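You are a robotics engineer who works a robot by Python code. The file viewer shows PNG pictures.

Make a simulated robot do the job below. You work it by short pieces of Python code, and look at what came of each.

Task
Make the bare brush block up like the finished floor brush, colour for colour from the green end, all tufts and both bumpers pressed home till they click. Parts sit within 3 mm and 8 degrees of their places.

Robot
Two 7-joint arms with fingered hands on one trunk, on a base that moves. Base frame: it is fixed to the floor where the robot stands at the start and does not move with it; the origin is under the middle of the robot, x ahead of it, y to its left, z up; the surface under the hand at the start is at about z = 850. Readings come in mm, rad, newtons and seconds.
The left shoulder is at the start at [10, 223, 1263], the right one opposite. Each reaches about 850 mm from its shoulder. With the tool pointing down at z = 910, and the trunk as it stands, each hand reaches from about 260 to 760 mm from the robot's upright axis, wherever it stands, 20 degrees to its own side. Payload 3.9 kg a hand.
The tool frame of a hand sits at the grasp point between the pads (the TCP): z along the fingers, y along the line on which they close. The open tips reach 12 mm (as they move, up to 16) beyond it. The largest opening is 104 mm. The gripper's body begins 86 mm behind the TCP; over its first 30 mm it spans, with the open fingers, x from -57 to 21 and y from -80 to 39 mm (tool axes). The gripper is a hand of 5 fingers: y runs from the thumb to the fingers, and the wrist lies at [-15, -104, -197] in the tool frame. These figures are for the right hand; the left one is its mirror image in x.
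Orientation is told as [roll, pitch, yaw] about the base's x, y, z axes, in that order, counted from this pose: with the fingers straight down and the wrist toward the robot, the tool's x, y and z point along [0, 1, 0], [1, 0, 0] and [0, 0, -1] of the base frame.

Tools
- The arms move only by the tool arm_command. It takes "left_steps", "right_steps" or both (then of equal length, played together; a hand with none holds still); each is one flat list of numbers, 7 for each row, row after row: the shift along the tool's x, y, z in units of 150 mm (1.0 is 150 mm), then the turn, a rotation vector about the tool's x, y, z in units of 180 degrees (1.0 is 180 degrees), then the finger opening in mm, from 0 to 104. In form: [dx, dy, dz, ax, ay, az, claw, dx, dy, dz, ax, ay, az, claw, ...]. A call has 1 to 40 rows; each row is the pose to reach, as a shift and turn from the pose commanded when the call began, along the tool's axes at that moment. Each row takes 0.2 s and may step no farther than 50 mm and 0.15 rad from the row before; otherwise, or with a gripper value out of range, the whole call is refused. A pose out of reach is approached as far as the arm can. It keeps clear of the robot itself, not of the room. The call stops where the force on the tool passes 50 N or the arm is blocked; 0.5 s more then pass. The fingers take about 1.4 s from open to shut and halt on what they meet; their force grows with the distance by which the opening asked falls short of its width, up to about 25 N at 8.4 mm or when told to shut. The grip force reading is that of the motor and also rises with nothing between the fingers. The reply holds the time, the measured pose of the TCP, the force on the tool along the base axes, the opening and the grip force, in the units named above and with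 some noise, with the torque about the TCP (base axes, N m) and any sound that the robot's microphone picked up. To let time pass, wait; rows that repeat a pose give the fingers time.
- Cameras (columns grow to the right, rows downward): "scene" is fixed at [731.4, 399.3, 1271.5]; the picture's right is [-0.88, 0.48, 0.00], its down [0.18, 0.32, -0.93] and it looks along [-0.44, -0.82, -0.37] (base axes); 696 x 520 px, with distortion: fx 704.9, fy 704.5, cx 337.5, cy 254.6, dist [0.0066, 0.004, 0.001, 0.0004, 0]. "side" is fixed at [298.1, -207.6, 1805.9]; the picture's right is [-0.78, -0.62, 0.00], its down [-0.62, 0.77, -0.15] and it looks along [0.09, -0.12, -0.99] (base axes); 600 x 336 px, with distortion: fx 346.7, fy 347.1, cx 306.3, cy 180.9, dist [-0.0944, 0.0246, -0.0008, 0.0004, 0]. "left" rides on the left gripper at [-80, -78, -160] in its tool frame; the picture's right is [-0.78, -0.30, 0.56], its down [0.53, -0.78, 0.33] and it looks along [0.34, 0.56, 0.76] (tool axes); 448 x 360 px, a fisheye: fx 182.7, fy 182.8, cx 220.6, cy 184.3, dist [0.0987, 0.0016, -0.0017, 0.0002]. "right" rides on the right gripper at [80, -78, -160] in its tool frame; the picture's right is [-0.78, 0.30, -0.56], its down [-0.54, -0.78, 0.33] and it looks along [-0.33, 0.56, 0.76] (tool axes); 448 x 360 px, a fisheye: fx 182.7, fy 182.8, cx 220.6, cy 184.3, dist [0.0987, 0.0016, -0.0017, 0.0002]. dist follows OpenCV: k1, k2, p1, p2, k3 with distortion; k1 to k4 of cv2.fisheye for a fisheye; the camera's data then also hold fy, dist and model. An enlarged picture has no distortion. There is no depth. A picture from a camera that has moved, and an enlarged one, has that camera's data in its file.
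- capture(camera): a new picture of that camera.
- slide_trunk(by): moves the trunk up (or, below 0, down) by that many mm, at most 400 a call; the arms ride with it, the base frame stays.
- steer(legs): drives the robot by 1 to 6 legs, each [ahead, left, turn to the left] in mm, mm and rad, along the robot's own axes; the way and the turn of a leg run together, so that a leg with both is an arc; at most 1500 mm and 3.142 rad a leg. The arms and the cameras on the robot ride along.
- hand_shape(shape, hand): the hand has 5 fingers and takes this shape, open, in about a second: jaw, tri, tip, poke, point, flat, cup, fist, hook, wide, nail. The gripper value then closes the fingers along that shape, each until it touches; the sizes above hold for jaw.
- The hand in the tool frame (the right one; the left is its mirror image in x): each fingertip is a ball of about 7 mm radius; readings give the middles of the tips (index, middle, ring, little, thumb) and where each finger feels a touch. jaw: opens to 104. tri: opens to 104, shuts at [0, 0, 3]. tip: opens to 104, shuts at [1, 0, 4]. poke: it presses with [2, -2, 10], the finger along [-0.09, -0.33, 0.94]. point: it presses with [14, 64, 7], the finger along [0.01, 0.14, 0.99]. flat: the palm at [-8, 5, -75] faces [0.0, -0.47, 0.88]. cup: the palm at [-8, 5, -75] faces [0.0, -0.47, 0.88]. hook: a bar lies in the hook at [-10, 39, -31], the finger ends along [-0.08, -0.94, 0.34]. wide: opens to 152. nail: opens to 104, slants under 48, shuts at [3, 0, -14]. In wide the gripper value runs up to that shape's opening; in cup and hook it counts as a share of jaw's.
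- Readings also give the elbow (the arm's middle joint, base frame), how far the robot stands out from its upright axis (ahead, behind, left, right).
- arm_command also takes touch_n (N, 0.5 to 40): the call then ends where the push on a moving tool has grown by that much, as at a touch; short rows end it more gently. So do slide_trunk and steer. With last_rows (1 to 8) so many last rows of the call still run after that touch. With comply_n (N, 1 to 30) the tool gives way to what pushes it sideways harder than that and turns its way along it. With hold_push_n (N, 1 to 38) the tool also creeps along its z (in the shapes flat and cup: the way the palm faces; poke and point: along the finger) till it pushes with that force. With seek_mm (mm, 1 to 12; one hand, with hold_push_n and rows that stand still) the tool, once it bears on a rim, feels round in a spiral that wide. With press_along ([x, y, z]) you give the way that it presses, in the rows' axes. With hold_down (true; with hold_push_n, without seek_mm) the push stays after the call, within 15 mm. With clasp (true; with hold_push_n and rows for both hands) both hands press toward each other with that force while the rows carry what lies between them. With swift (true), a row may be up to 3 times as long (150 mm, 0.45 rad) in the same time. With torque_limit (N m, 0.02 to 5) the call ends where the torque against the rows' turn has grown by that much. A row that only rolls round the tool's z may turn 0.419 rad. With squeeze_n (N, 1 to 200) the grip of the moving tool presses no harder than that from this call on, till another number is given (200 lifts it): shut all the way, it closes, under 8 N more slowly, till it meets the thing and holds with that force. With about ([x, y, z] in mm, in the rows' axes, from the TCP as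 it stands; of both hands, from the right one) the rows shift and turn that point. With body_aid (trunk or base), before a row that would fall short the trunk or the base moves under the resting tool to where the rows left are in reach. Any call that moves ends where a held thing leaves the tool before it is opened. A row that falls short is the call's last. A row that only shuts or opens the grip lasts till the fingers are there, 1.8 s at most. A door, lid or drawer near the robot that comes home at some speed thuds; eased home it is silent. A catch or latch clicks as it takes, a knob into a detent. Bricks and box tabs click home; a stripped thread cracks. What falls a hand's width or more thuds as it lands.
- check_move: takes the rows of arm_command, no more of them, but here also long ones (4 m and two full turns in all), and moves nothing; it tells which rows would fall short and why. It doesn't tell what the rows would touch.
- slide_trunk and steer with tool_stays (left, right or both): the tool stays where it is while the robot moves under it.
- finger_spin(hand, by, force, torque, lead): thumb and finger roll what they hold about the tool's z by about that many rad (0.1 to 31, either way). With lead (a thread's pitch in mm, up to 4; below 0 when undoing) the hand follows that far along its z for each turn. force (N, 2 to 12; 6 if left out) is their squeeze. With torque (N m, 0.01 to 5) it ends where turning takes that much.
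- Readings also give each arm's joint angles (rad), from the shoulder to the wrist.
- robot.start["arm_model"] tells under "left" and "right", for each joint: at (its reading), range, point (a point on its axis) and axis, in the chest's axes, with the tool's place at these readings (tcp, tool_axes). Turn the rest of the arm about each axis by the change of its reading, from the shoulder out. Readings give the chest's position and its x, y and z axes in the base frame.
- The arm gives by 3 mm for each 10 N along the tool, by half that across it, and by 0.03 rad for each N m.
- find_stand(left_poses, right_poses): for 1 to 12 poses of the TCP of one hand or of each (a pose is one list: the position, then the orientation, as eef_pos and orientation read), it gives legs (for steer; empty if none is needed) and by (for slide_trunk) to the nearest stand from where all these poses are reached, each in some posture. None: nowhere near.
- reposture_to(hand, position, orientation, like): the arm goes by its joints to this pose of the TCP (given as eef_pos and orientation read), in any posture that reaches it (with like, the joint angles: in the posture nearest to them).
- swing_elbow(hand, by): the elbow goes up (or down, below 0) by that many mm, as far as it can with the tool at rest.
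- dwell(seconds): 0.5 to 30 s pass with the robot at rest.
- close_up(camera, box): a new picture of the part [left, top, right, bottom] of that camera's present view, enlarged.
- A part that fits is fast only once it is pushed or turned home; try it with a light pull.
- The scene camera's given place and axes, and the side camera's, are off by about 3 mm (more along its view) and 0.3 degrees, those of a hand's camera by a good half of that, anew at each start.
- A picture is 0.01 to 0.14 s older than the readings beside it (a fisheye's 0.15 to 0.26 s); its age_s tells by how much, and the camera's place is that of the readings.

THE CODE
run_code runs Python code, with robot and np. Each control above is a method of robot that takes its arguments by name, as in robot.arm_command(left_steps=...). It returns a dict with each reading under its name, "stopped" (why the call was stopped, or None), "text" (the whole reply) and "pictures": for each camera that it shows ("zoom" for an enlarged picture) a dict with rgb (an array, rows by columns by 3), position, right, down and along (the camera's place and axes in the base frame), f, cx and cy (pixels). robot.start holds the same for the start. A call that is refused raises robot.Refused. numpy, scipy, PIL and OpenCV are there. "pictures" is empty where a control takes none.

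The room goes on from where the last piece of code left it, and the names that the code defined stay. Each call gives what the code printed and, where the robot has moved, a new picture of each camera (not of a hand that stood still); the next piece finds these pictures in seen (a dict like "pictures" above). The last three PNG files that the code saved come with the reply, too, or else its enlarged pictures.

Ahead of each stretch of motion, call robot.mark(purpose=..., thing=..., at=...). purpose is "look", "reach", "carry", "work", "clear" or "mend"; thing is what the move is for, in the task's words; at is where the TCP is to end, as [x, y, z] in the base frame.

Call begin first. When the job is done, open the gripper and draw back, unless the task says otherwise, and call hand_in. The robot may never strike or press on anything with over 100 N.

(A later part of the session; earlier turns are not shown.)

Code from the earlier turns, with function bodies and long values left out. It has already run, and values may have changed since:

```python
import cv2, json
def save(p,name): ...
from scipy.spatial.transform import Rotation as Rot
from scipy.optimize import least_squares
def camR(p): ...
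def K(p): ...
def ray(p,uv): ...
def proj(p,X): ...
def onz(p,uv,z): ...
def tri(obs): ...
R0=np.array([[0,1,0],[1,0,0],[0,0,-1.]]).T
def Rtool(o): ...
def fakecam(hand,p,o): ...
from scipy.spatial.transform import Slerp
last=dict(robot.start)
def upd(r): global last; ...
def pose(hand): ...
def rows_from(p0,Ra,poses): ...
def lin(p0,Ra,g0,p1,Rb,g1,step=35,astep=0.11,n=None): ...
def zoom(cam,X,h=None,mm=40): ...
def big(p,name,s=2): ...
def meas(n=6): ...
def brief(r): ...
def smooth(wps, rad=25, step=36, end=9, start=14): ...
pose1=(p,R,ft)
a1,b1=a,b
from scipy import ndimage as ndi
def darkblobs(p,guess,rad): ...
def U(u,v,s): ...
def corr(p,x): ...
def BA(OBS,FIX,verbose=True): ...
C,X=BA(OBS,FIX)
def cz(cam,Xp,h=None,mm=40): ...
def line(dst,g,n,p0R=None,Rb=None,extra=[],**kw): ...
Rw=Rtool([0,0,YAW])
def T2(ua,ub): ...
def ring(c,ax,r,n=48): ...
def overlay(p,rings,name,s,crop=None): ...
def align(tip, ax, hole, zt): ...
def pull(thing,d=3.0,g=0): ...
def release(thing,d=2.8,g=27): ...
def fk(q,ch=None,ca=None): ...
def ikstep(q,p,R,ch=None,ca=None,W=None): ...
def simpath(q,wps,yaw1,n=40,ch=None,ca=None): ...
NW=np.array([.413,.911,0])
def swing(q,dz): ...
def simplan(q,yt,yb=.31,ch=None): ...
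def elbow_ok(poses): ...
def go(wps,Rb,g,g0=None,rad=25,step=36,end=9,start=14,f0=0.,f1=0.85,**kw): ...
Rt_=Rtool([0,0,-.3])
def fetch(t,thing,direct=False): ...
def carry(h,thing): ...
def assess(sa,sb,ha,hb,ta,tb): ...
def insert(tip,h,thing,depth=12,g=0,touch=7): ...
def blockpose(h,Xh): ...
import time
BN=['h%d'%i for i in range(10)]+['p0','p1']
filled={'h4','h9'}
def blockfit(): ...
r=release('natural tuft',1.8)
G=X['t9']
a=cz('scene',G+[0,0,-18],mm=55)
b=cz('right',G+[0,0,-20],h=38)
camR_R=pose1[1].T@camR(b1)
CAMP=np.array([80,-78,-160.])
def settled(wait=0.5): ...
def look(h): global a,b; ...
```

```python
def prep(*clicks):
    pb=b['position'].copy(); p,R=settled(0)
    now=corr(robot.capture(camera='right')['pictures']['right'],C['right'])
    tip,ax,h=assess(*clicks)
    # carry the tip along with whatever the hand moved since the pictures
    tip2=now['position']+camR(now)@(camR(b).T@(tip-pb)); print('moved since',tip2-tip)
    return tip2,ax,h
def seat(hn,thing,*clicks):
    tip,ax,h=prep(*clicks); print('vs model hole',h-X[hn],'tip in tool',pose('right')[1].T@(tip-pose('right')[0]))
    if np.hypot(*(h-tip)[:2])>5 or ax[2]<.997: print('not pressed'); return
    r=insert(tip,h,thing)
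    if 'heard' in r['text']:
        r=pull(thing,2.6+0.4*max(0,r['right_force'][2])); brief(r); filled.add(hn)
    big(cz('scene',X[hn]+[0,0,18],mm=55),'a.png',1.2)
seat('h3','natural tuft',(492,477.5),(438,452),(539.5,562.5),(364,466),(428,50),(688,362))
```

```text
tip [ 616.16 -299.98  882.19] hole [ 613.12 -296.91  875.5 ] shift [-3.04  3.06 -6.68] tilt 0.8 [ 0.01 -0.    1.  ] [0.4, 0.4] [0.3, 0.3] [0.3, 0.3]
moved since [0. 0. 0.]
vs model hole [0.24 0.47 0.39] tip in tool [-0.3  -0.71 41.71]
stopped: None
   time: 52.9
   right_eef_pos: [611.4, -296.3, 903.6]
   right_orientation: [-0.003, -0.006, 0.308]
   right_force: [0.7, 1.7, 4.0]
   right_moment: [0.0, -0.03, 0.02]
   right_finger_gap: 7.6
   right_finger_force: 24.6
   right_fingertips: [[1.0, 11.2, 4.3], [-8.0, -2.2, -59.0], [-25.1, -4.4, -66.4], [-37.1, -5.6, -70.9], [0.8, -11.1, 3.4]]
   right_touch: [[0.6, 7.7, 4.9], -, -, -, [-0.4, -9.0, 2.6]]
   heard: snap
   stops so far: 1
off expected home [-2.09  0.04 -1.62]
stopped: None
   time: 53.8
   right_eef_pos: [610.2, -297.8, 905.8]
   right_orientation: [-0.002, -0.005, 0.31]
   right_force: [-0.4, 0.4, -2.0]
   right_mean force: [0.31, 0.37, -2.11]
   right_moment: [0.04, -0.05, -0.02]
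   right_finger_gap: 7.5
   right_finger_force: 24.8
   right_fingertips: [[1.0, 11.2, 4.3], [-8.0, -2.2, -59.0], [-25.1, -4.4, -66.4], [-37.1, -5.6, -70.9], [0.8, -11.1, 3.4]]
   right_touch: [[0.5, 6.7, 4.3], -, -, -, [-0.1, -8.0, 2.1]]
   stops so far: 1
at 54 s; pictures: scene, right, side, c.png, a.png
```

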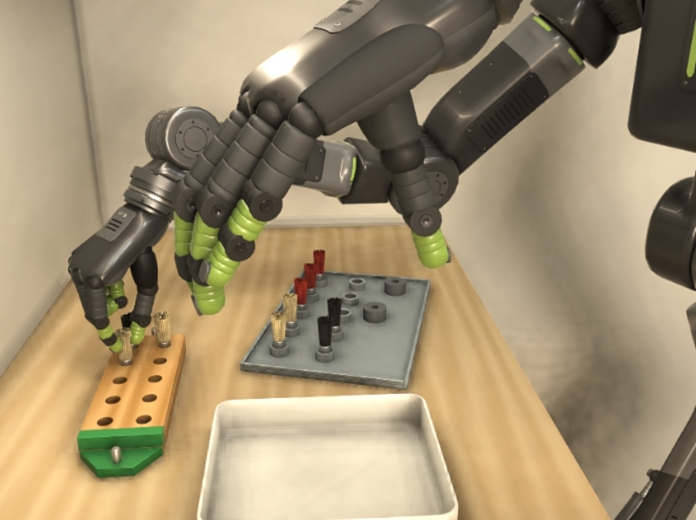

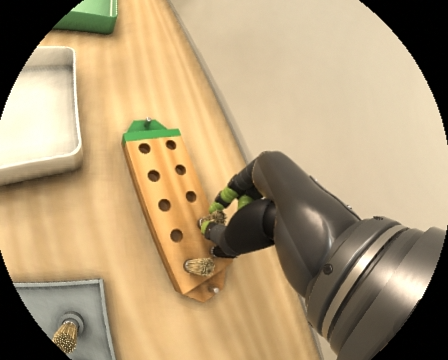

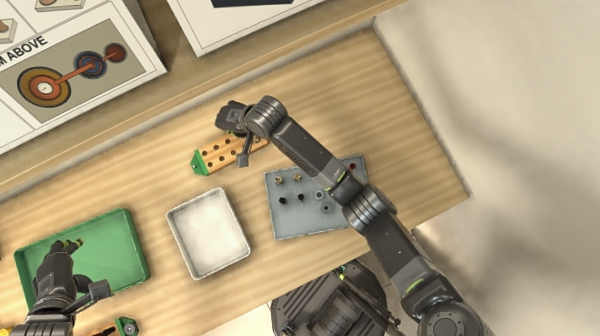

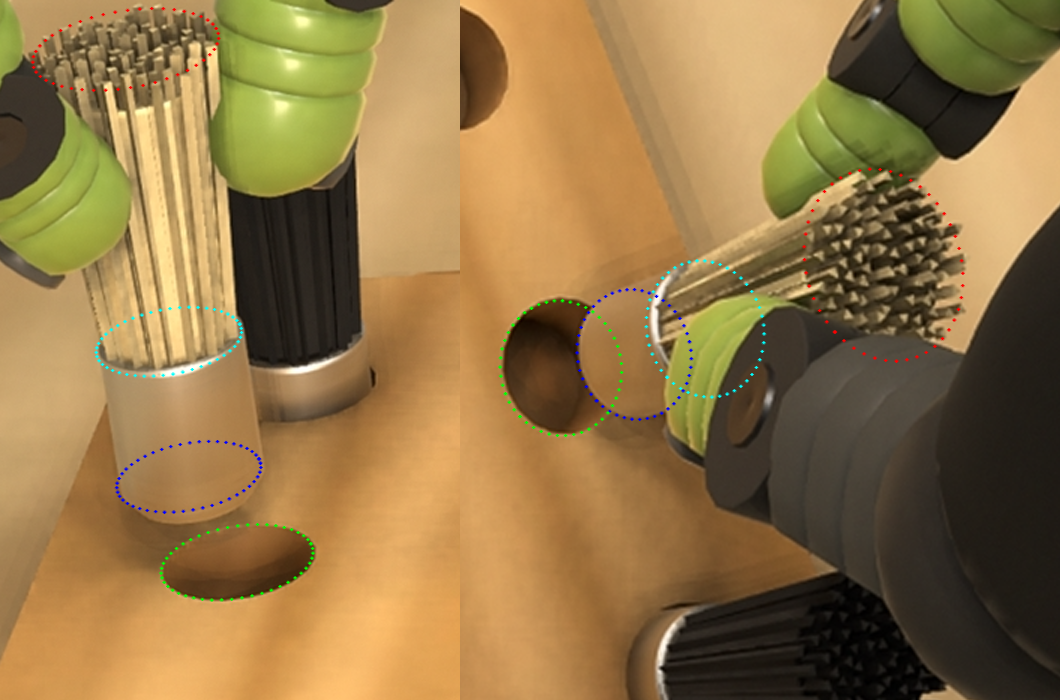

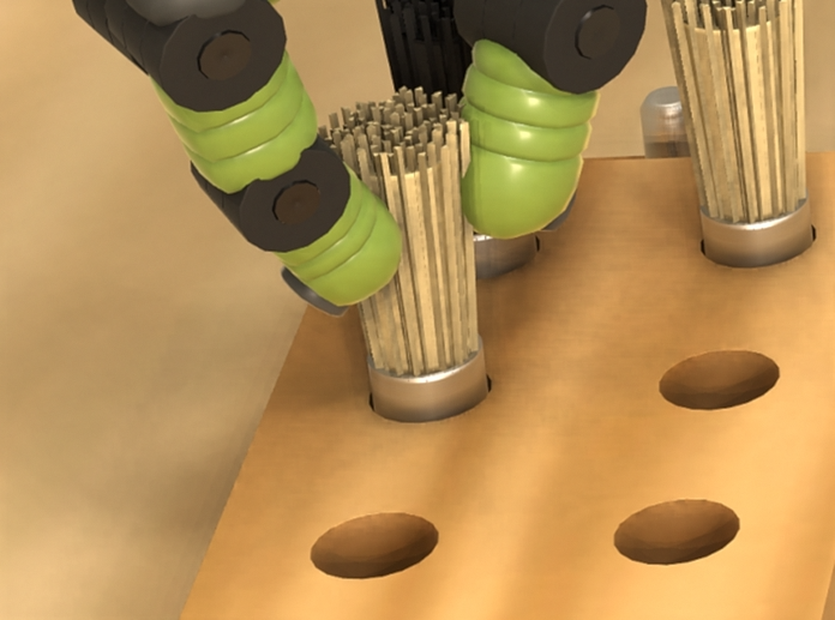

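```python
CMD=[np.array([610.7,-297.2,906.6]),Rtool([-.002,-.004,.309])]
def blend(p,R,k):
    CMD[0]=CMD[0]+k*(p-CMD[0]); CMD[1]=CMD[1]@Rot.from_rotvec(k*Rot.from_matrix(CMD[1].T@R).as_rotvec()).as_matrix()
def run(poses,k=0.3,**kw):
    r=upd(robot.arm_command(right_steps=rows_from(CMD[0],CMD[1],poses),**kw))
    CMD[0]=np.array(poses[-1][0],float); CMD[1]=poses[-1][1]; p,R=pose('right')
    r['err']=p-CMD[0]
    if r['stopped']:
        if 'now the measured one' in r['stopped']: CMD[0],CMD[1]=p,R
        else: CMD[0][2]=p[2]
    elif k: blend(p,R,k)
    return r
def smooth2(wps,rad,vmax=34,ramp_in=3.,ramp_out=5.):
    wps=[np.array(w,float) for w in wps]; pts=[wps[0]]
    for i in range(1,len(wps)-1):
        a_,b_,c_=wps[i-1],wps[i],wps[i+1]; rr=rad[i-1] if hasattr(rad,'__len__') else rad
        r1=min(rr,np.linalg.norm(b_-a_)*.6); r2=min(rr,np.linalg.norm(c_-b_)*.6)
        s=b_+(a_-b_)/np.linalg.norm(a_-b_)*r1; e=b_+(c_-b_)/np.linalg.norm(c_-b_)*r2
        for t in np.linspace(0,1,12): pts.append((1-t)**2*s+2*t*(1-t)*b_+t*t*e)
    pts=np.array(pts+[wps[-1]]); s=np.r_[0,np.cumsum(np.linalg.norm(np.diff(pts,axis=0),axis=1))]
    n=int(np.ceil(s[-1]/vmax*1.6))+1; t=np.arange(1,n+1)/n; u=(1-np.cos(np.pi*t))/2
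    return np.array([[np.interp(x*s[-1],s,pts[:,k]) for k in range(3)] for x in u]),u
def go(wps,Rb,g,g0=None,rad=25,vmax=42,f0=0.1,f1=0.85,**kw):
    p0,Ra=CMD; sl=Slerp([0,1],Rot.from_matrix([Ra,Rb])); ang=np.linalg.norm(Rot.from_matrix(Ra.T@Rb).as_rotvec())
    if g0 is None: g0=g
    while True:
        P,t=smooth2([p0]+list(wps),rad,vmax); tt=np.clip((t-f0)/(f1-f0),0,1)
        if np.diff(np.r_[0,tt]).max()*ang<0.135: break
        vmax*=.9
    poses=[(p,sl(s).as_matrix(),g0+(g-g0)*s) for p,s in zip(P,tt)]
    elbow_ok(poses); return run(poses,**kw)
PINCH=np.array([0.3,-0.8,0])
def short(tag,r): print(tag,r['stopped'],'err',r.get('err'),'ori',r['right_orientation'],'F',r.get('right_mean force',r['right_force']),'gap',r['right_finger_gap'],r['right_finger_force'],'wall',int(np.array(r['right_elbow'])@NW+535),[l for l in r['text'].split('\n') if l.startswith(('heard','the ','right_touch'))])
def release(thing,d=2.4,g=27):
    q=CMD[0]-[0,0,d]; robot.mark(purpose='clear',thing=thing,at=list(q))
    r=run([(q,CMD[1],0),(q,CMD[1],g)]); short('release',r); return r
def fetch(t,thing):
    G=X[t]-Rt_@PINCH; G[2]=900.5; p0=CMD[0]
    robot.mark(purpose='reach',thing=thing,at=list(G))
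    r=go([[p0[0],p0[1],958],[G[0],G[1],958],G],Rt_,27,rad=[28,32]); short('down',r)
    if r['stopped'] or np.hypot(*r['err'][:2])>4.5: return False
    r=run([(G,Rt_,27),(G,Rt_,0)] if np.linalg.norm(CMD[0]-G)>.8 else [(CMD[0],CMD[1],0)]); short('grip',r)
    return (not r['stopped']) and 6<r['right_finger_gap']<16
def carry(h,thing):
    p0=CMD[0]; H=X[h]-Rw@PINCH+[0,0,48]
    robot.mark(purpose='carry',thing=thing,at=list(H-[0,0,18]))
    r=go([[p0[0],p0[1],978],[H[0],H[1],978],H],Rw,0,rad=[30,30],vmax=40,f0=.14); short('over',r)
def look(h):
    global a,b
    p,R=settled(0.8); print('settled-cmd',p-CMD[0],'cmd',CMD[0])
    a=cz('scene',X[h]+[0,0,24],mm=55); big(a,'a.png',1.5)
    b=cz('right',X[h]+[0,0,18],h=38); big(b,'b.png',2)
release('natural tuft')
if fetch('t2','red tuft'):
    blockfit(); carry('h8','red tuft'); look('h8')
```

```text
release None err [0.7 1.  1.1] ori [-0.002, -0.005, 0.31] F [-0.1, -0.9, 0.4] gap 25.3 0.0 wall 321 []
down None err [-0.76  0.56  1.3 ] ori [0.001, 0.007, -0.3] F [0.3, 0.7, 1.1] gap 25.2 0.0 wall 223 []
grip None err [-0.13  0.59  1.11] ori [0.001, 0.007, -0.3] F [-0.01, 0.18, 0.22] gap 10.2 25.0 wall 223 ['right_touch: [[-0.2, 8.2, 2.6], -, -, -, [-1.6, -8.0, 1.9]]']
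block 14 shift [-0.48 -1.62] turn deg 0.06 rms 0.05
over None err [1.86 0.55 0.96] ori [0.001, -0.002, 0.304] F [0.2, 0.2, -0.5] gap 9.5 25.6 wall 306 ['right_touch: [[-0.4, 7.1, 3.2], -, -, -, [2.0, -8.0, 2.2]]']
settled-cmd [ 1.08 -0.17  0.11] cmd [ 580.9  -284.58  923.43]
at 64 s; pictures: scene, right, side, a.png, b.png
```

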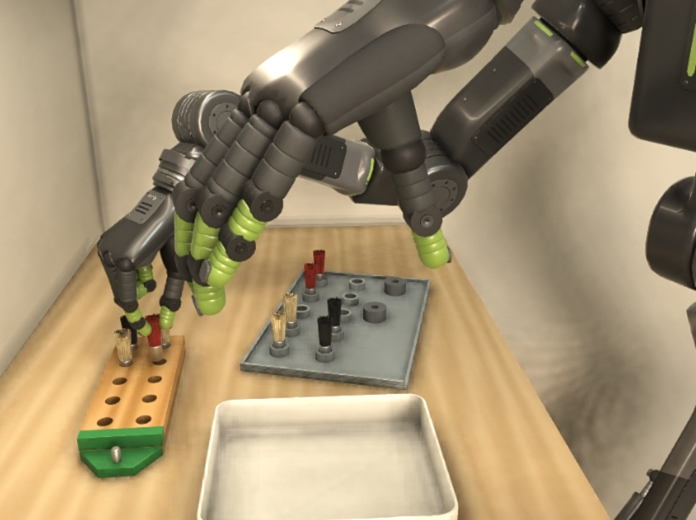

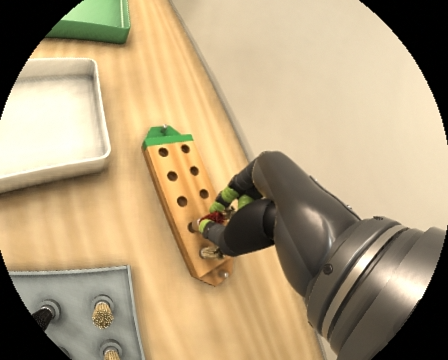

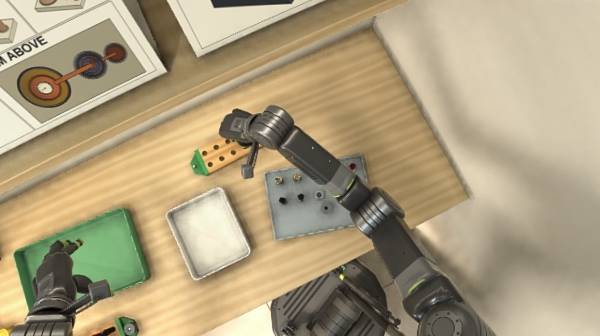

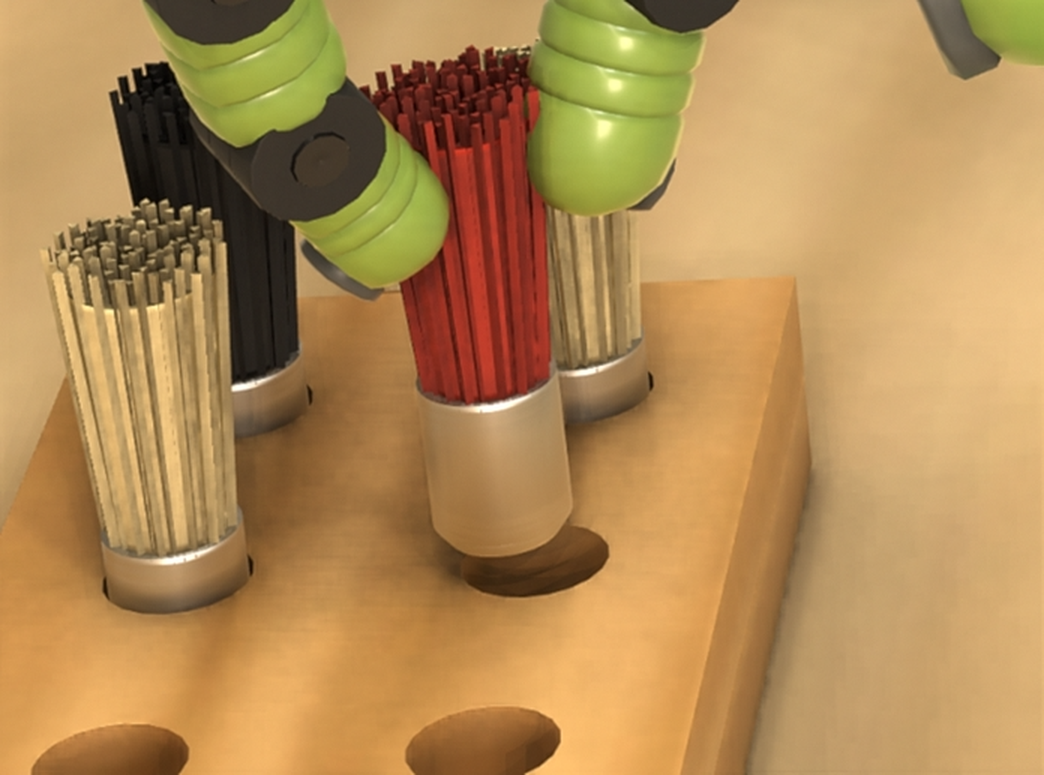

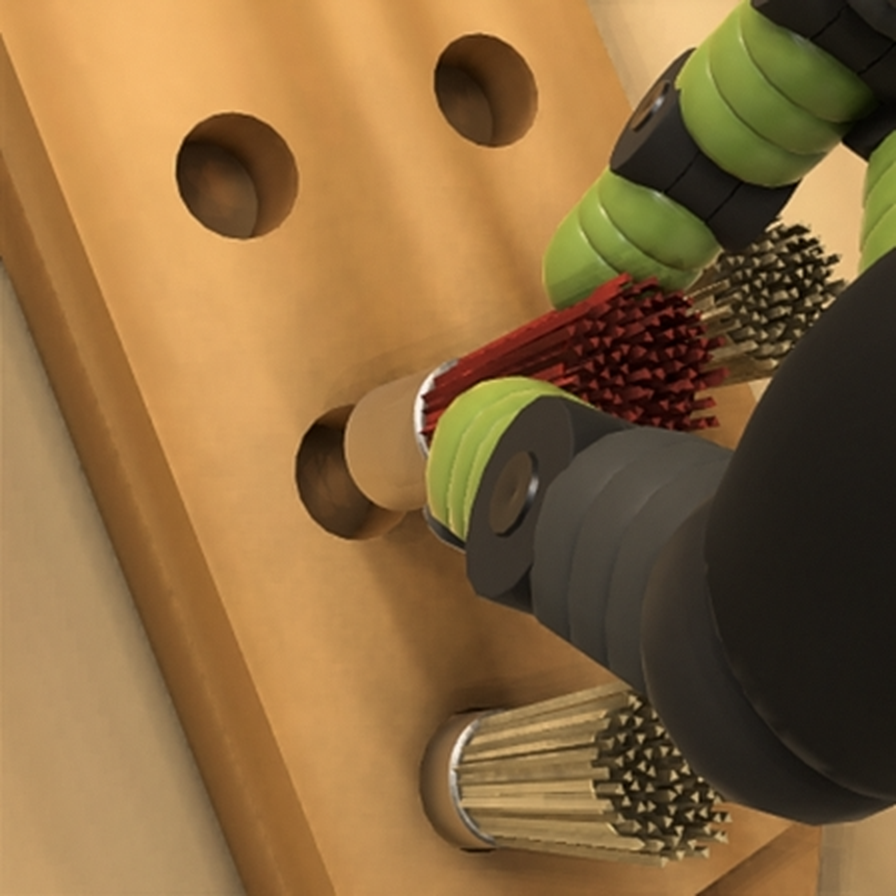

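```python
def insert(tip,h,thing,depth=12,g=0,touch=7,over=6.1):
    ps,_=pose('right'); p0,Ra=CMD[0].copy(),CMD[1]; d=h-tip+0.6*(ps-p0); p1=p0+d+[0,0,3]
    poses=[(p0+(p1-p0)*[.7,.7,.4],Ra,g),(p1,Ra,g)]+[(p1-[0,0,k],Ra,g) for k in np.arange(4,depth+3+over,3.5)]
    robot.mark(purpose='work',thing=thing,at=list(p0+d-[0,0,depth]))
    r=run(poses,k=0,touch_n=touch); short('press',r)
    print('off expected home',np.array(r['right_eef_pos'])-(p0+d-[0,0,depth])); return r
def pull(thing,d=3.0,g=0):
    p0,Ra=CMD[0].copy(),CMD[1]
    robot.mark(purpose='work',thing=thing,at=list(p0+[0,0,d]))
    r=run([(p0+[0,0,d*.6],Ra,g),(p0+[0,0,d],Ra,g),(p0+[0,0,d],Ra,g),(p0+[0,0,d],Ra,g)],k=0); short('pull',r); return r
def seat(hn,thing,*clicks):
    tip,ax,h=prep(*clicks); print('vs model hole',h-X[hn],'tip in tool',pose('right')[1].T@(tip-pose('right')[0]))
    if np.hypot(*(h-tip)[:2])>5 or ax[2]<.997: print('not pressed'); return
    r=insert(tip,h,thing)
    if 'heard' in r['text']:
        r=pull(thing,2.6+0.4*max(0,r['right_force'][2])); filled.add(hn)
    big(cz('scene',X[hn]+[0,0,18],mm=55),'a.png',1.2)
seat('h8','red tuft',(502.5,513),(403,445),(535,560),(356,472),(457,92),(645,357))
```

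```text
tip [ 582.26 -285.08  878.98] hole [ 579.3  -284.7   875.13] shift [-2.96  0.38 -3.84] tilt 0.3 [0.   0.01 1.  ] [0.3, 0.3] [0.1, 0.1] [0.3, 0.3]
moved since [0. 0. 0.]
vs model hole [-0.19  0.01 -0.  ] tip in tool [-0.26  0.06 44.56]
press None err [-1.19  1.21  1.15] ori [0.001, -0.004, 0.304] F [-1.5, 2.1, 4.0] gap 9.6 24.9 wall 306 ['right_touch: [[0.9, 8.3, 2.8], -, -, -, [0.3, -6.5, 1.4]]', 'heard: snap']
off expected home [-1.19  1.21 -1.85]
pull None err [ 0.91  0.01 -2.25] ori [0.001, -0.004, 0.304] F [-0.25, 0.42, -0.72] gap 9.5 24.7 wall 302 ['right_touch: [[0.7, 7.7, 2.6], -, -, -, [0.1, -6.8, 1.8]]']
at 67 s; pictures: scene, right, side, c.png, a.png
```

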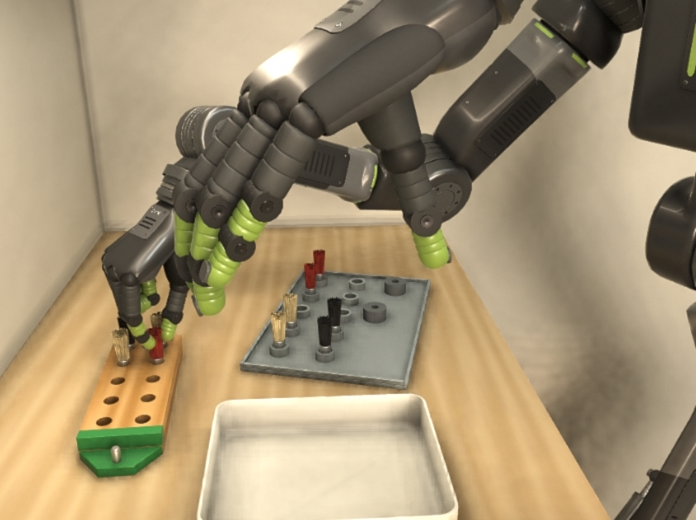

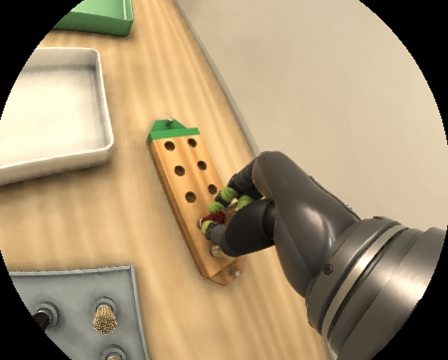

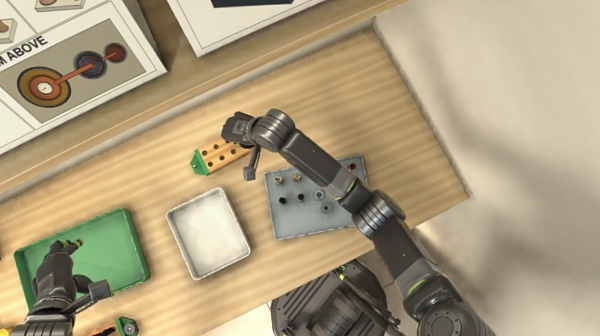

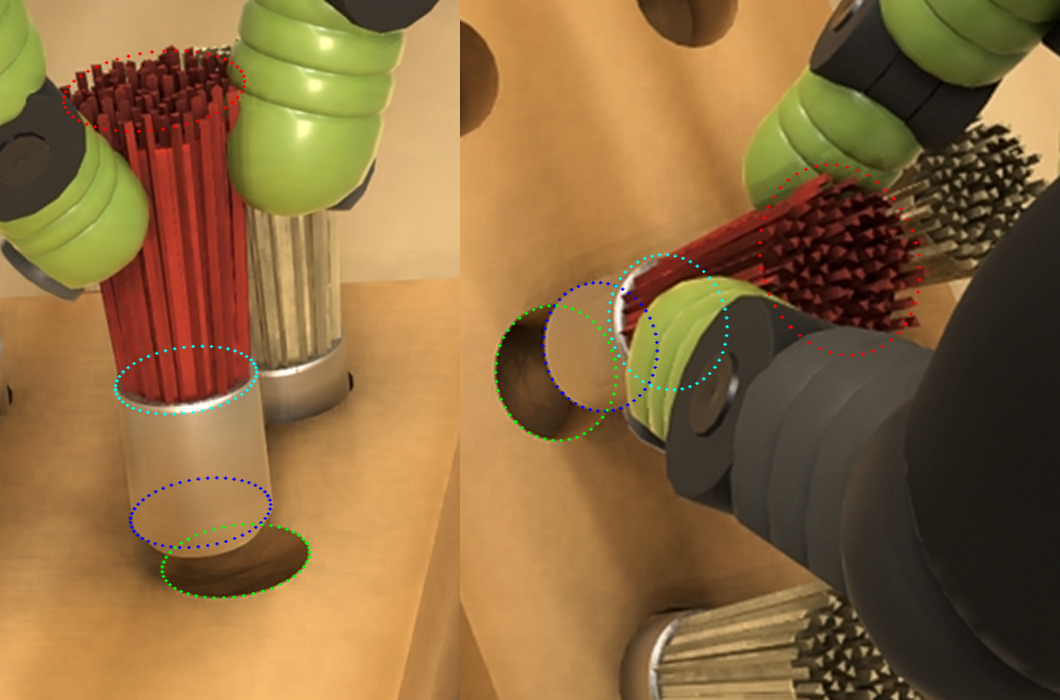

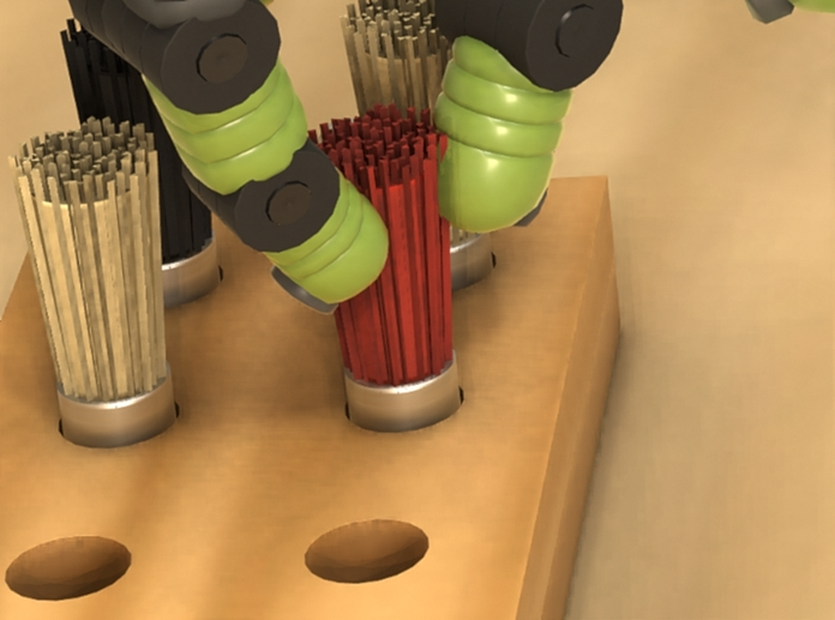

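```python
def holez():
    E=[n for n in BN[:10] if n not in filled]; cen=np.mean([X[n] for n in E],0); G_={}
    for cam,mm in (('right',90),('scene',90)):
        p=cz(cam,cen,mm=mm); uv=np.atleast_2d(proj(p,[X[n] for n in E])); rr=int(14*p['f']/np.linalg.norm(cen-p['position']))
        G_[cam]=(p,darkblobs(p,uv,rr))
    out={}
    for i,n in enumerate(E):
        out[n]=tri([(G_[c][0],G_[c][1][i]) for c in G_]); print(n,out[n])
    return out
o=holez()
if o['h7'][0][2]-o['h2'][0][2]<0.4:
    r=pull('red tuft',2.0); o=holez()
big(cz('scene',X['h8']+[0,0,18],mm=55),'a.png',1.2)
```

```text
h0 (array([ 656.2 , -199.67,  875.89]), [0.1, 0.1])
h1 (array([ 642.4 , -232.8 ,  875.89]), [0.0, 0.0])
h2 (array([ 628.6 , -265.94,  875.84]), [0.0, 0.0])
h5 (array([ 623.04, -185.91,  875.84]), [0.0, 0.0])
h6 (array([ 609.27, -219.05,  875.84]), [0.0, 0.0])
h7 (array([ 595.52, -252.24,  875.88]), [0.0, 0.0])
pull None err [ 0.01  0.31 -1.05] ori [0.001, -0.002, 0.302] F [0.43, 0.37, -2.12] gap 9.7 25.2 wall 302 ['right_touch: [[1.5, 7.8, 3.5], -, -, -, [0.1, -6.8, 1.7]]']
h0 (array([ 655.98, -199.85,  876.86]), [0.1, 0.1])
h1 (array([ 641.81, -232.97,  876.88]), [0.2, 0.2])
h2 (array([ 627.61, -266.09,  876.9 ]), [0.3, 0.3])
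h5 (array([ 622.97, -185.73,  878.02]), [0.1, 0.1])
h6 (array([ 608.79, -218.9 ,  878.1 ]), [0.1, 0.1])
h7 (array([ 594.65, -252.09,  878.17]), [0.2, 0.2])
at 67 s; pictures: scene, side, a.png
```

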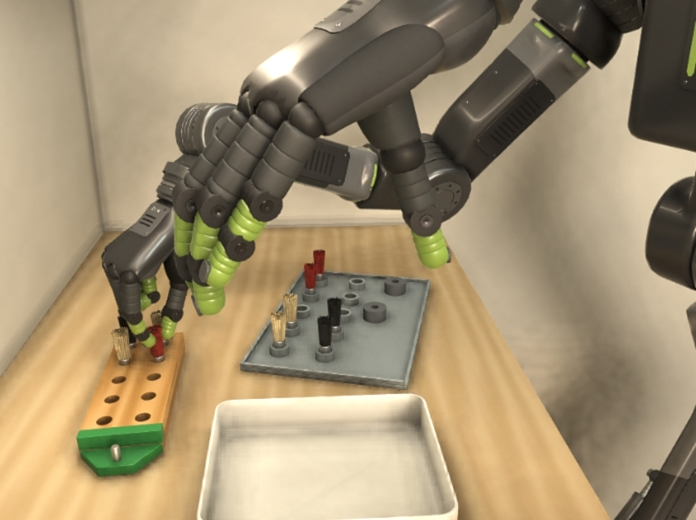

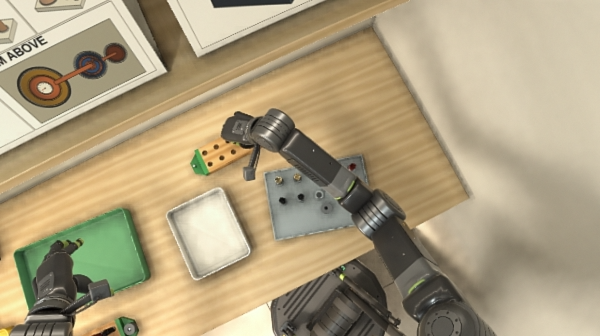

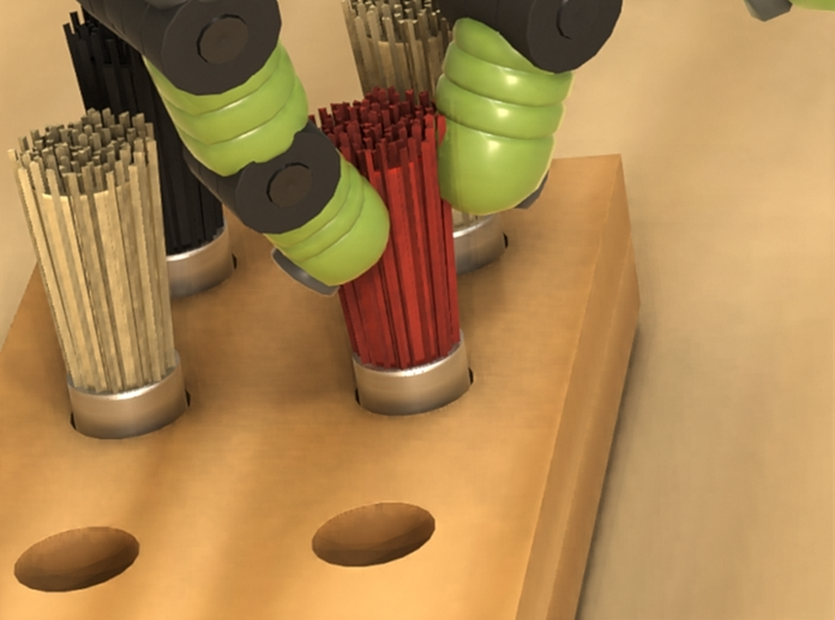

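```python
def carry(h,thing):
    p0=CMD[0]; H=X[h]-Rw@PINCH+[-.8,0,50]
    robot.mark(purpose='carry',thing=thing,at=list(H-[0,0,19]))
    r=go([[p0[0],p0[1],978],[H[0],H[1],978],H],Rw,0,rad=[30,30],vmax=40,f0=.14); short('over',r)
def seat(hn,thing,*clicks):
    tip,ax,h=prep(*clicks); print('vs model hole',h-X[hn],'tip in tool',pose('right')[1].T@(tip-pose('right')[0]))
    if np.hypot(*(h-tip)[:2])>5 or ax[2]<.997: print('not pressed'); return
    r=insert(tip,h,thing)
    if 'heard' in r['text']:
        r=pull(thing,3.7+0.4*max(0,r['right_force'][2])); filled.add(hn)
    big(cz('scene',X[hn]+[0,0,18],mm=55),'a.png',1.2)
release('red tuft',3.0)
if fetch('t3','red tuft'):
    blockfit(); carry('h2','red tuft'); look('h2')
```

```text
release None err [-0.59 -0.39 -0.15] ori [0.001, -0.002, 0.304] F [0.3, -0.8, -0.8] gap 27.8 0.0 wall 302 []
down None err [-0.58  0.78  1.2 ] ori [-0.003, 0.005, -0.3] F [-0.3, 0.0, -0.1] gap 27.7 0.0 wall 203 []
grip None err [-0.21  0.55  1.04] ori [-0.003, 0.004, -0.3] F [-0.13, 0.09, 0.27] gap 10.5 11.3 wall 203 ['right_touch: [[-0.5, 6.7, 4.1], -, -, -, [-1.1, -9.8, 1.9]]']
block 12 shift [ 0.21 -1.29] turn deg 0.85 rms 0.05
over None err [ 0.88 -1.91 -0.59] ori [0.001, -0.002, 0.309] F [-0.1, 0.1, 0.8] gap 13.0 11.3 wall 340 ['right_touch: [[1.2, 7.6, 3.4], -, -, -, [-0.7, -8.3, 2.2]]']
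settled-cmd [0.28 0.57 0.44] cmd [ 627.89 -267.86  924.91]
at 78 s; pictures: scene, right, side, a.png, b.png
```

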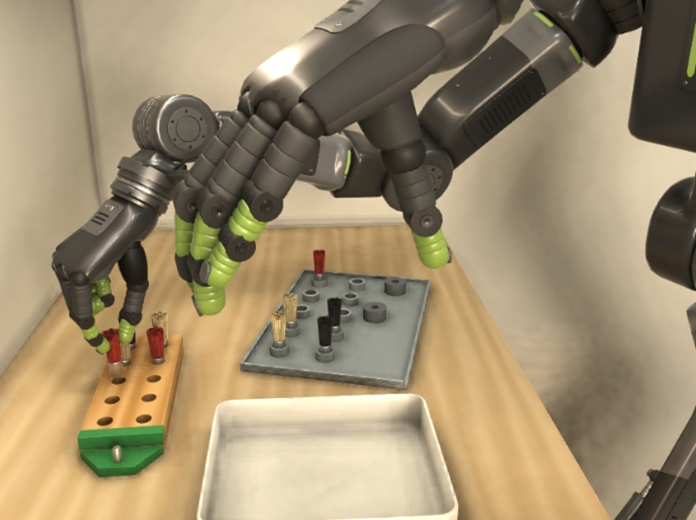

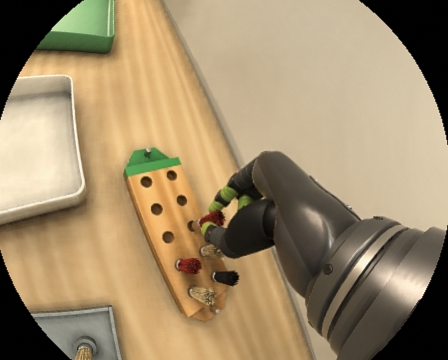

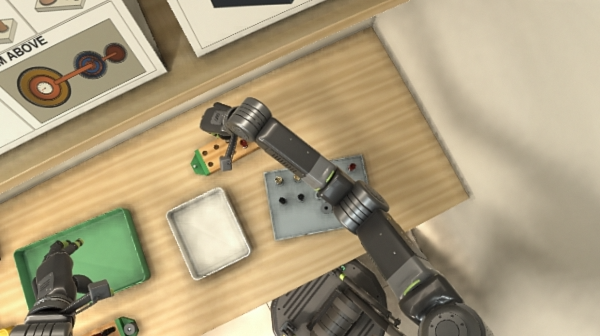

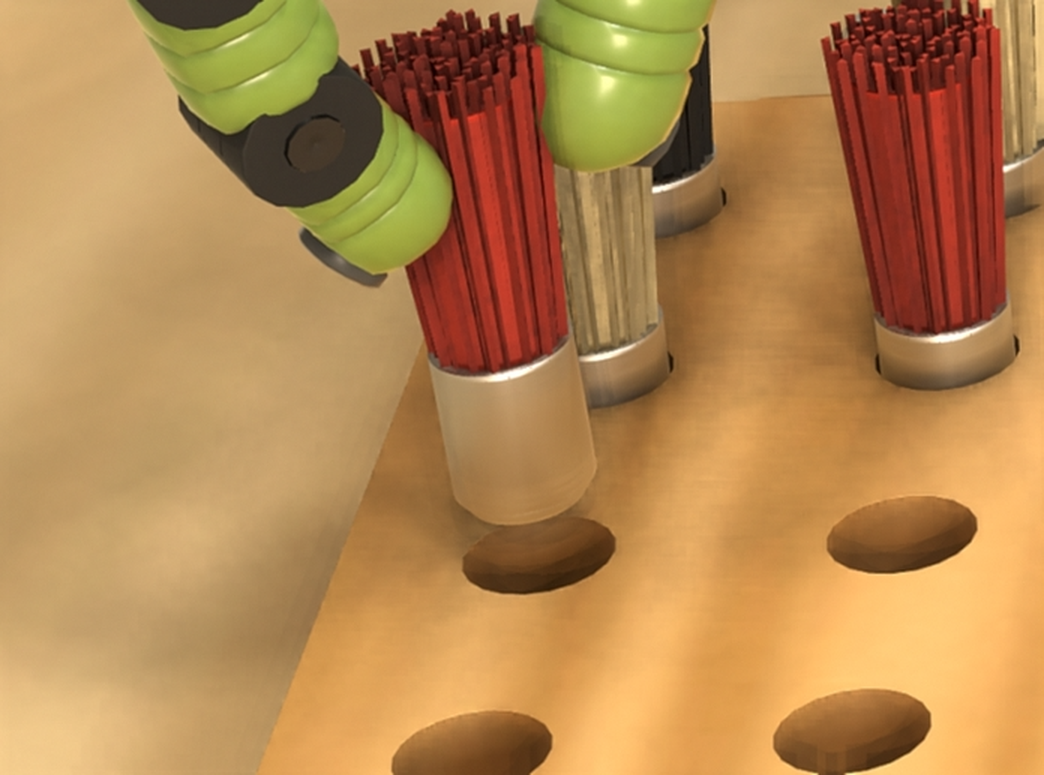

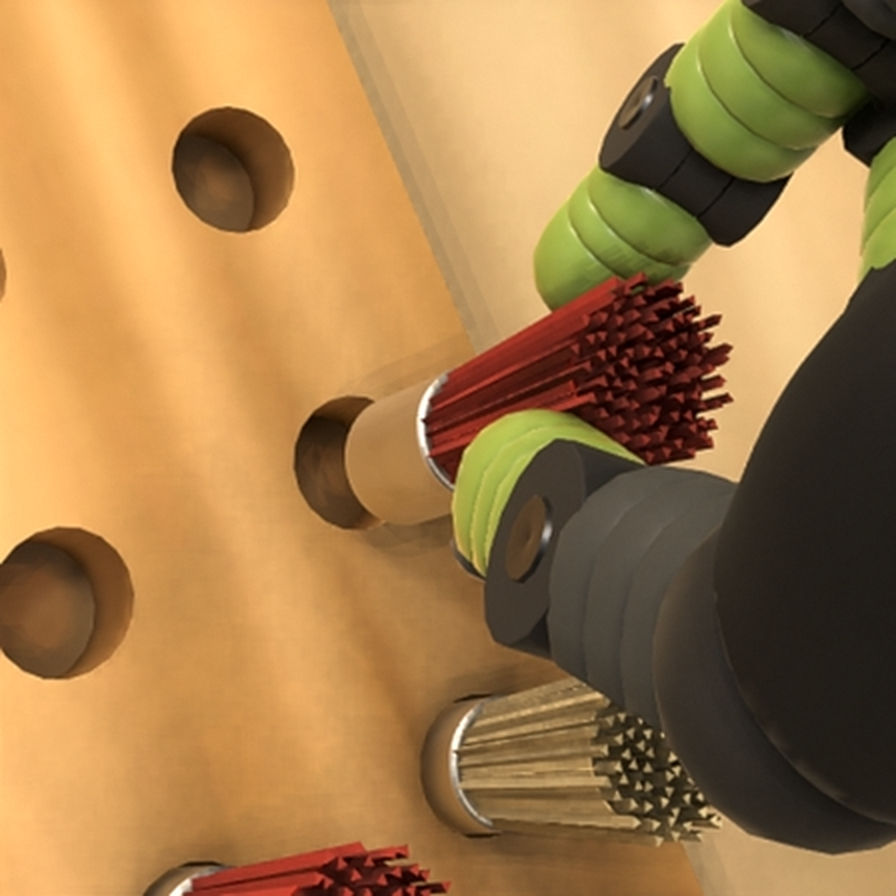

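```python
seat('h2','red tuft',(524,478.5),(404,458),(539,555),(354,463),(450,55),(655,367))
```

```text
tip [ 627.86 -268.11  881.32] hole [ 627.45 -266.38  875.53] shift [-0.41  1.73 -5.79] tilt 1.7 [ 0.03 -0.01  1.  ] [0.1, 0.1] [0.3, 0.3] [0.1, 0.1]
moved since [ 0. -0.  0.]
vs model hole [-0.12  0.87  0.44] tip in tool [-0.56 -0.71 44.03]
press None err [ 1.25 -1.11  1.22] ori [0.001, -0.002, 0.309] F [-2.0, -0.2, 3.9] gap 12.6 20.1 wall 335 ['right_touch: [[0.3, 5.8, 2.9], -, -, -, [1.1, -8.5, 2.5]]', 'heard: snap']
off expected home [ 1.25 -1.11 -1.78]
pull None err [-0.05 -1.11 -1.34] ori [0.001, -0.002, 0.309] F [-0.02, -0.1, -2.96] gap 10.0 24.9 wall 335 ['right_touch: [[1.0, 6.1, 2.5], -, -, -, [0.4, -8.8, 2.1]]']
at 81 s; pictures: scene, right, side, c.png, a.png
```

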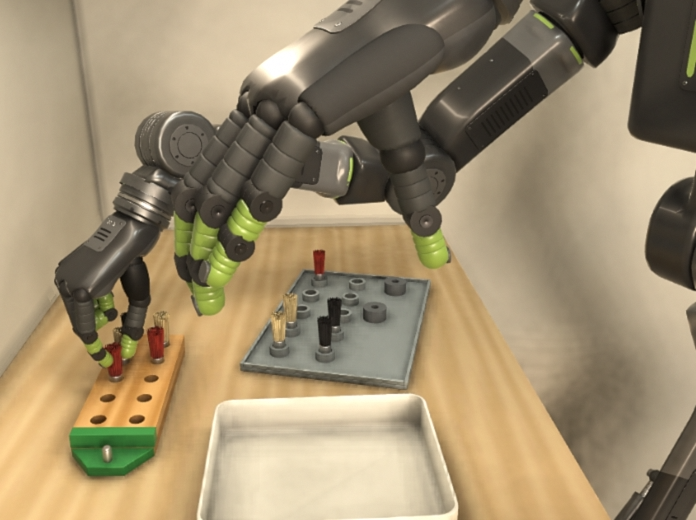

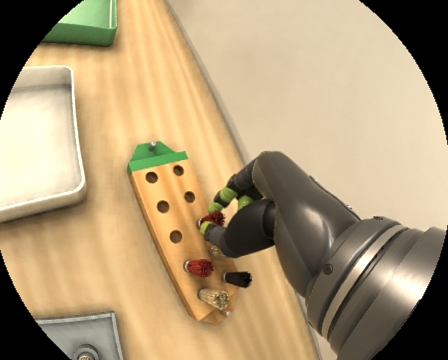

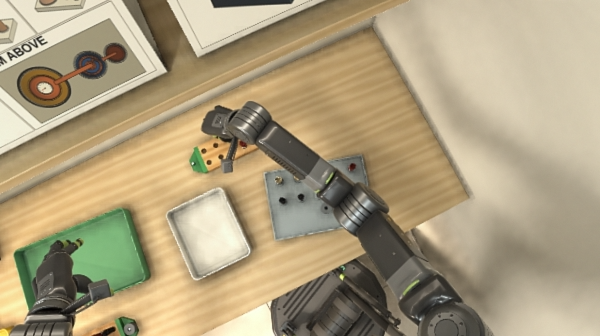

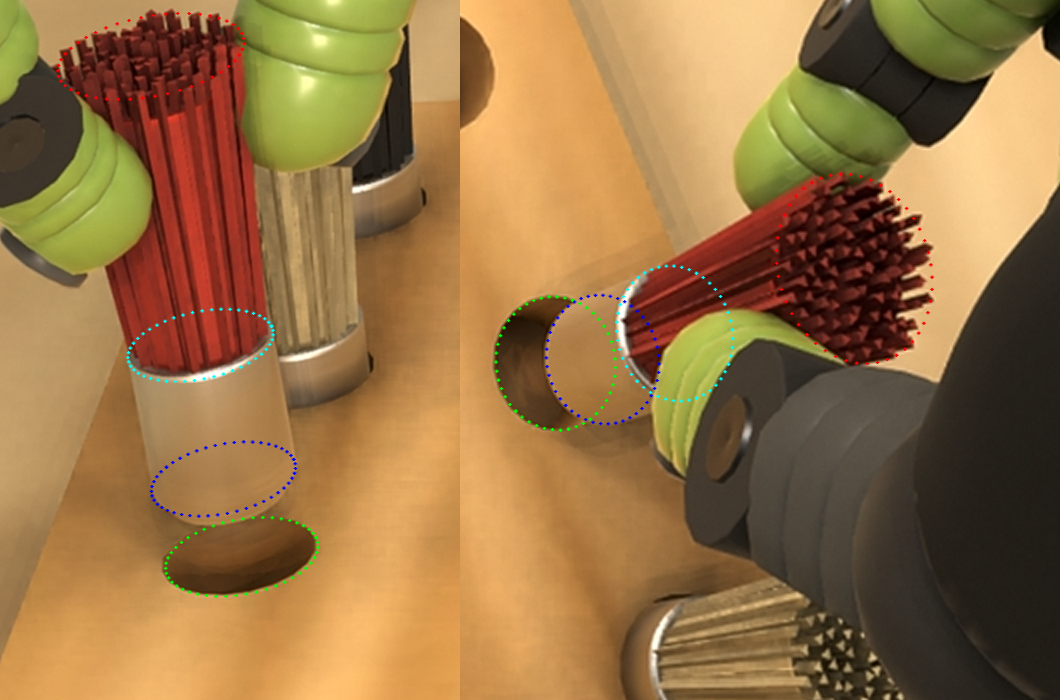

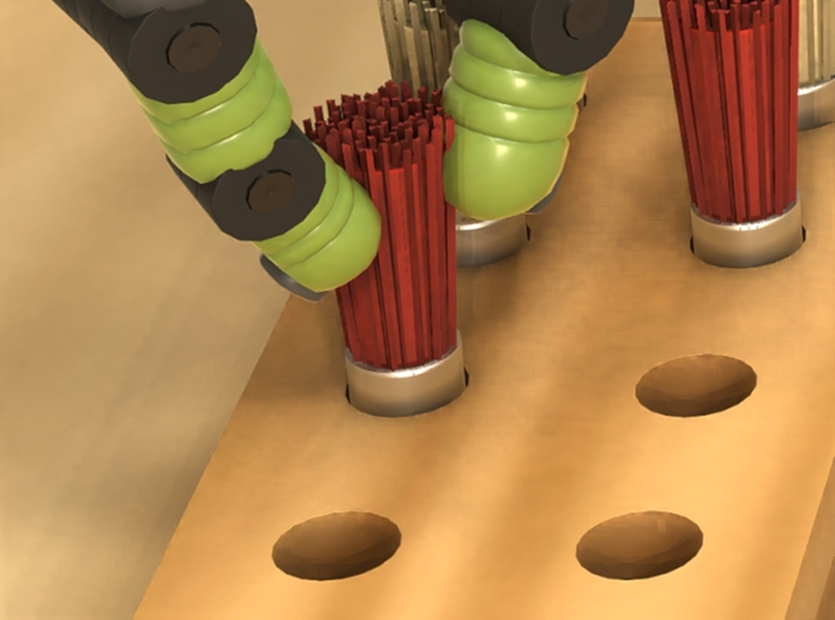

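```python
def darkblobs(p,guess,rad):
    g=p['rgb'][...,0].astype(float); out=[]
    for u,v in guess:
        u0,v0=int(u),int(v); y0,x0=max(0,v0-rad),max(0,u0-rad)
        w=cv2.resize(g[y0:v0+rad,x0:u0+rad],None,fx=4,fy=4,interpolation=cv2.INTER_CUBIC)
        hi=np.percentile(w,80); lo=np.percentile(w,3); th=hi-0.35*(hi-lo)
        m0=w<th; lab,n=ndi.label(m0); idx=ndi.distance_transform_edt(~m0,return_distances=False,return_indices=True)
        yy,xx=int((v-y0)*4),int((u-x0)*4); l=lab[idx[0][yy,xx],idx[1][yy,xx]]
        cy,cx=ndi.center_of_mass(ndi.binary_fill_holes(lab==l))
        out.append((x0+(cx+.5)/4-.5,y0+(cy+.5)/4-.5))
    return np.array(out)
def blockfit1(gate):
    E=[n for n in BN[:10] if n not in filled]; cen=np.mean([X[n] for n in E],0); A=[];B=[]
    for cam,mm in (('side',125),('scene',100)):
        p=cz(cam,cen,mm=mm); uv=np.atleast_2d(proj(p,[X[n] for n in E])); rr=int(13*p['f']/np.linalg.norm(cen-p['position']))
        ok=[i for i in range(len(E)) if rr<uv[i,0]<p['rgb'].shape[1]-rr and rr<uv[i,1]<p['rgb'].shape[0]-rr]
        for i,g in zip(ok,darkblobs(p,uv[ok],rr)):
            w=onz(p,g,875.12)
            if np.linalg.norm((w-X[E[i]])[:2])<gate: A.append(X[E[i]][:2]);B.append(w[:2])
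    A=np.array(A);B=np.array(B); c=A.mean(0)
    def tr(x,P): return (P-c)@np.array([[np.cos(x[2]),np.sin(x[2])],[-np.sin(x[2]),np.cos(x[2])]])+c+x[:2]
    s=least_squares(lambda x:(tr(x,A)-B).ravel(),[0,0,0],loss='soft_l1',f_scale=.3)
    for n in BN: X[n][:2]=tr(s.x,X[n][:2])
    return len(A),np.sqrt(np.mean(s.fun**2)).round(2)
def blockfit():
    blockfit1(13); o=blockfit1(4); d=X['p0']-X['p1']
    print('block',o,'centre',(X['p0']+X['p1'])/2,'heading',np.degrees(np.arctan2(d[1],d[0])).round(1),'(start 609.2,-255.1; 65.5)')
def seat(hn,thing,*clicks):
    tip,ax,h=prep(*clicks); print('vs model hole',h-X[hn],'tip in tool',pose('right')[1].T@(tip-pose('right')[0]))
    if np.hypot(*(h-tip)[:2])>5 or ax[2]<.997: print('not pressed'); return
    r=insert(tip,h,thing)
    if 'heard' in r['text']:
        r=pull(thing,3.2+0.4*max(0,r['right_force'][2])); filled.add(hn)
    big(cz('scene',X[hn]+[0,0,18],mm=55),'a.png',1.2)
release('red tuft',3.0)
if fetch('t1','natural tuft'):
    blockfit(); carry('h7','natural tuft'); look('h7')
```

```text
release None err [-0.55  1.39  0.46] ori [0.001, -0.002, 0.309] F [-0.3, 0.0, -0.5] gap 27.3 0.0 wall 336 []
down None err [-0.19 -1.59 -2.5 ] ori [0.0, -0.001, -0.302] F [0.3, -0.2, 0.2] gap 27.3 0.0 wall 241 []
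grip None err [-0.39 -0.89  0.6 ] ori [0.0, -0.001, -0.302] F [-0.7, 0.9, -0.4] gap 12.6 25.0 wall 240 ['right_touch: [[-0.4, 6.0, 3.0], -, -, -, [-1.3, -10.8, 2.6]]']
block (10, np.float64(0.04)) centre [ 612.16 -258.32  875.01] heading 60.3 (start 609.2,-255.1; 65.5)
over None err [ 1.18 -0.28  0.94] ori [-0.005, 0.002, 0.309] F [0.2, 0.8, -0.4] gap 11.6 11.3 wall 327 ['right_touch: [[-0.2, 5.5, 4.1], -, -, -, [0.4, -8.9, 1.5]]']
settled-cmd [1.15 2.19 0.95] cmd [ 597.17 -249.7   925.44]
at 91 s; pictures: scene, right, side, a.png, b.png
```

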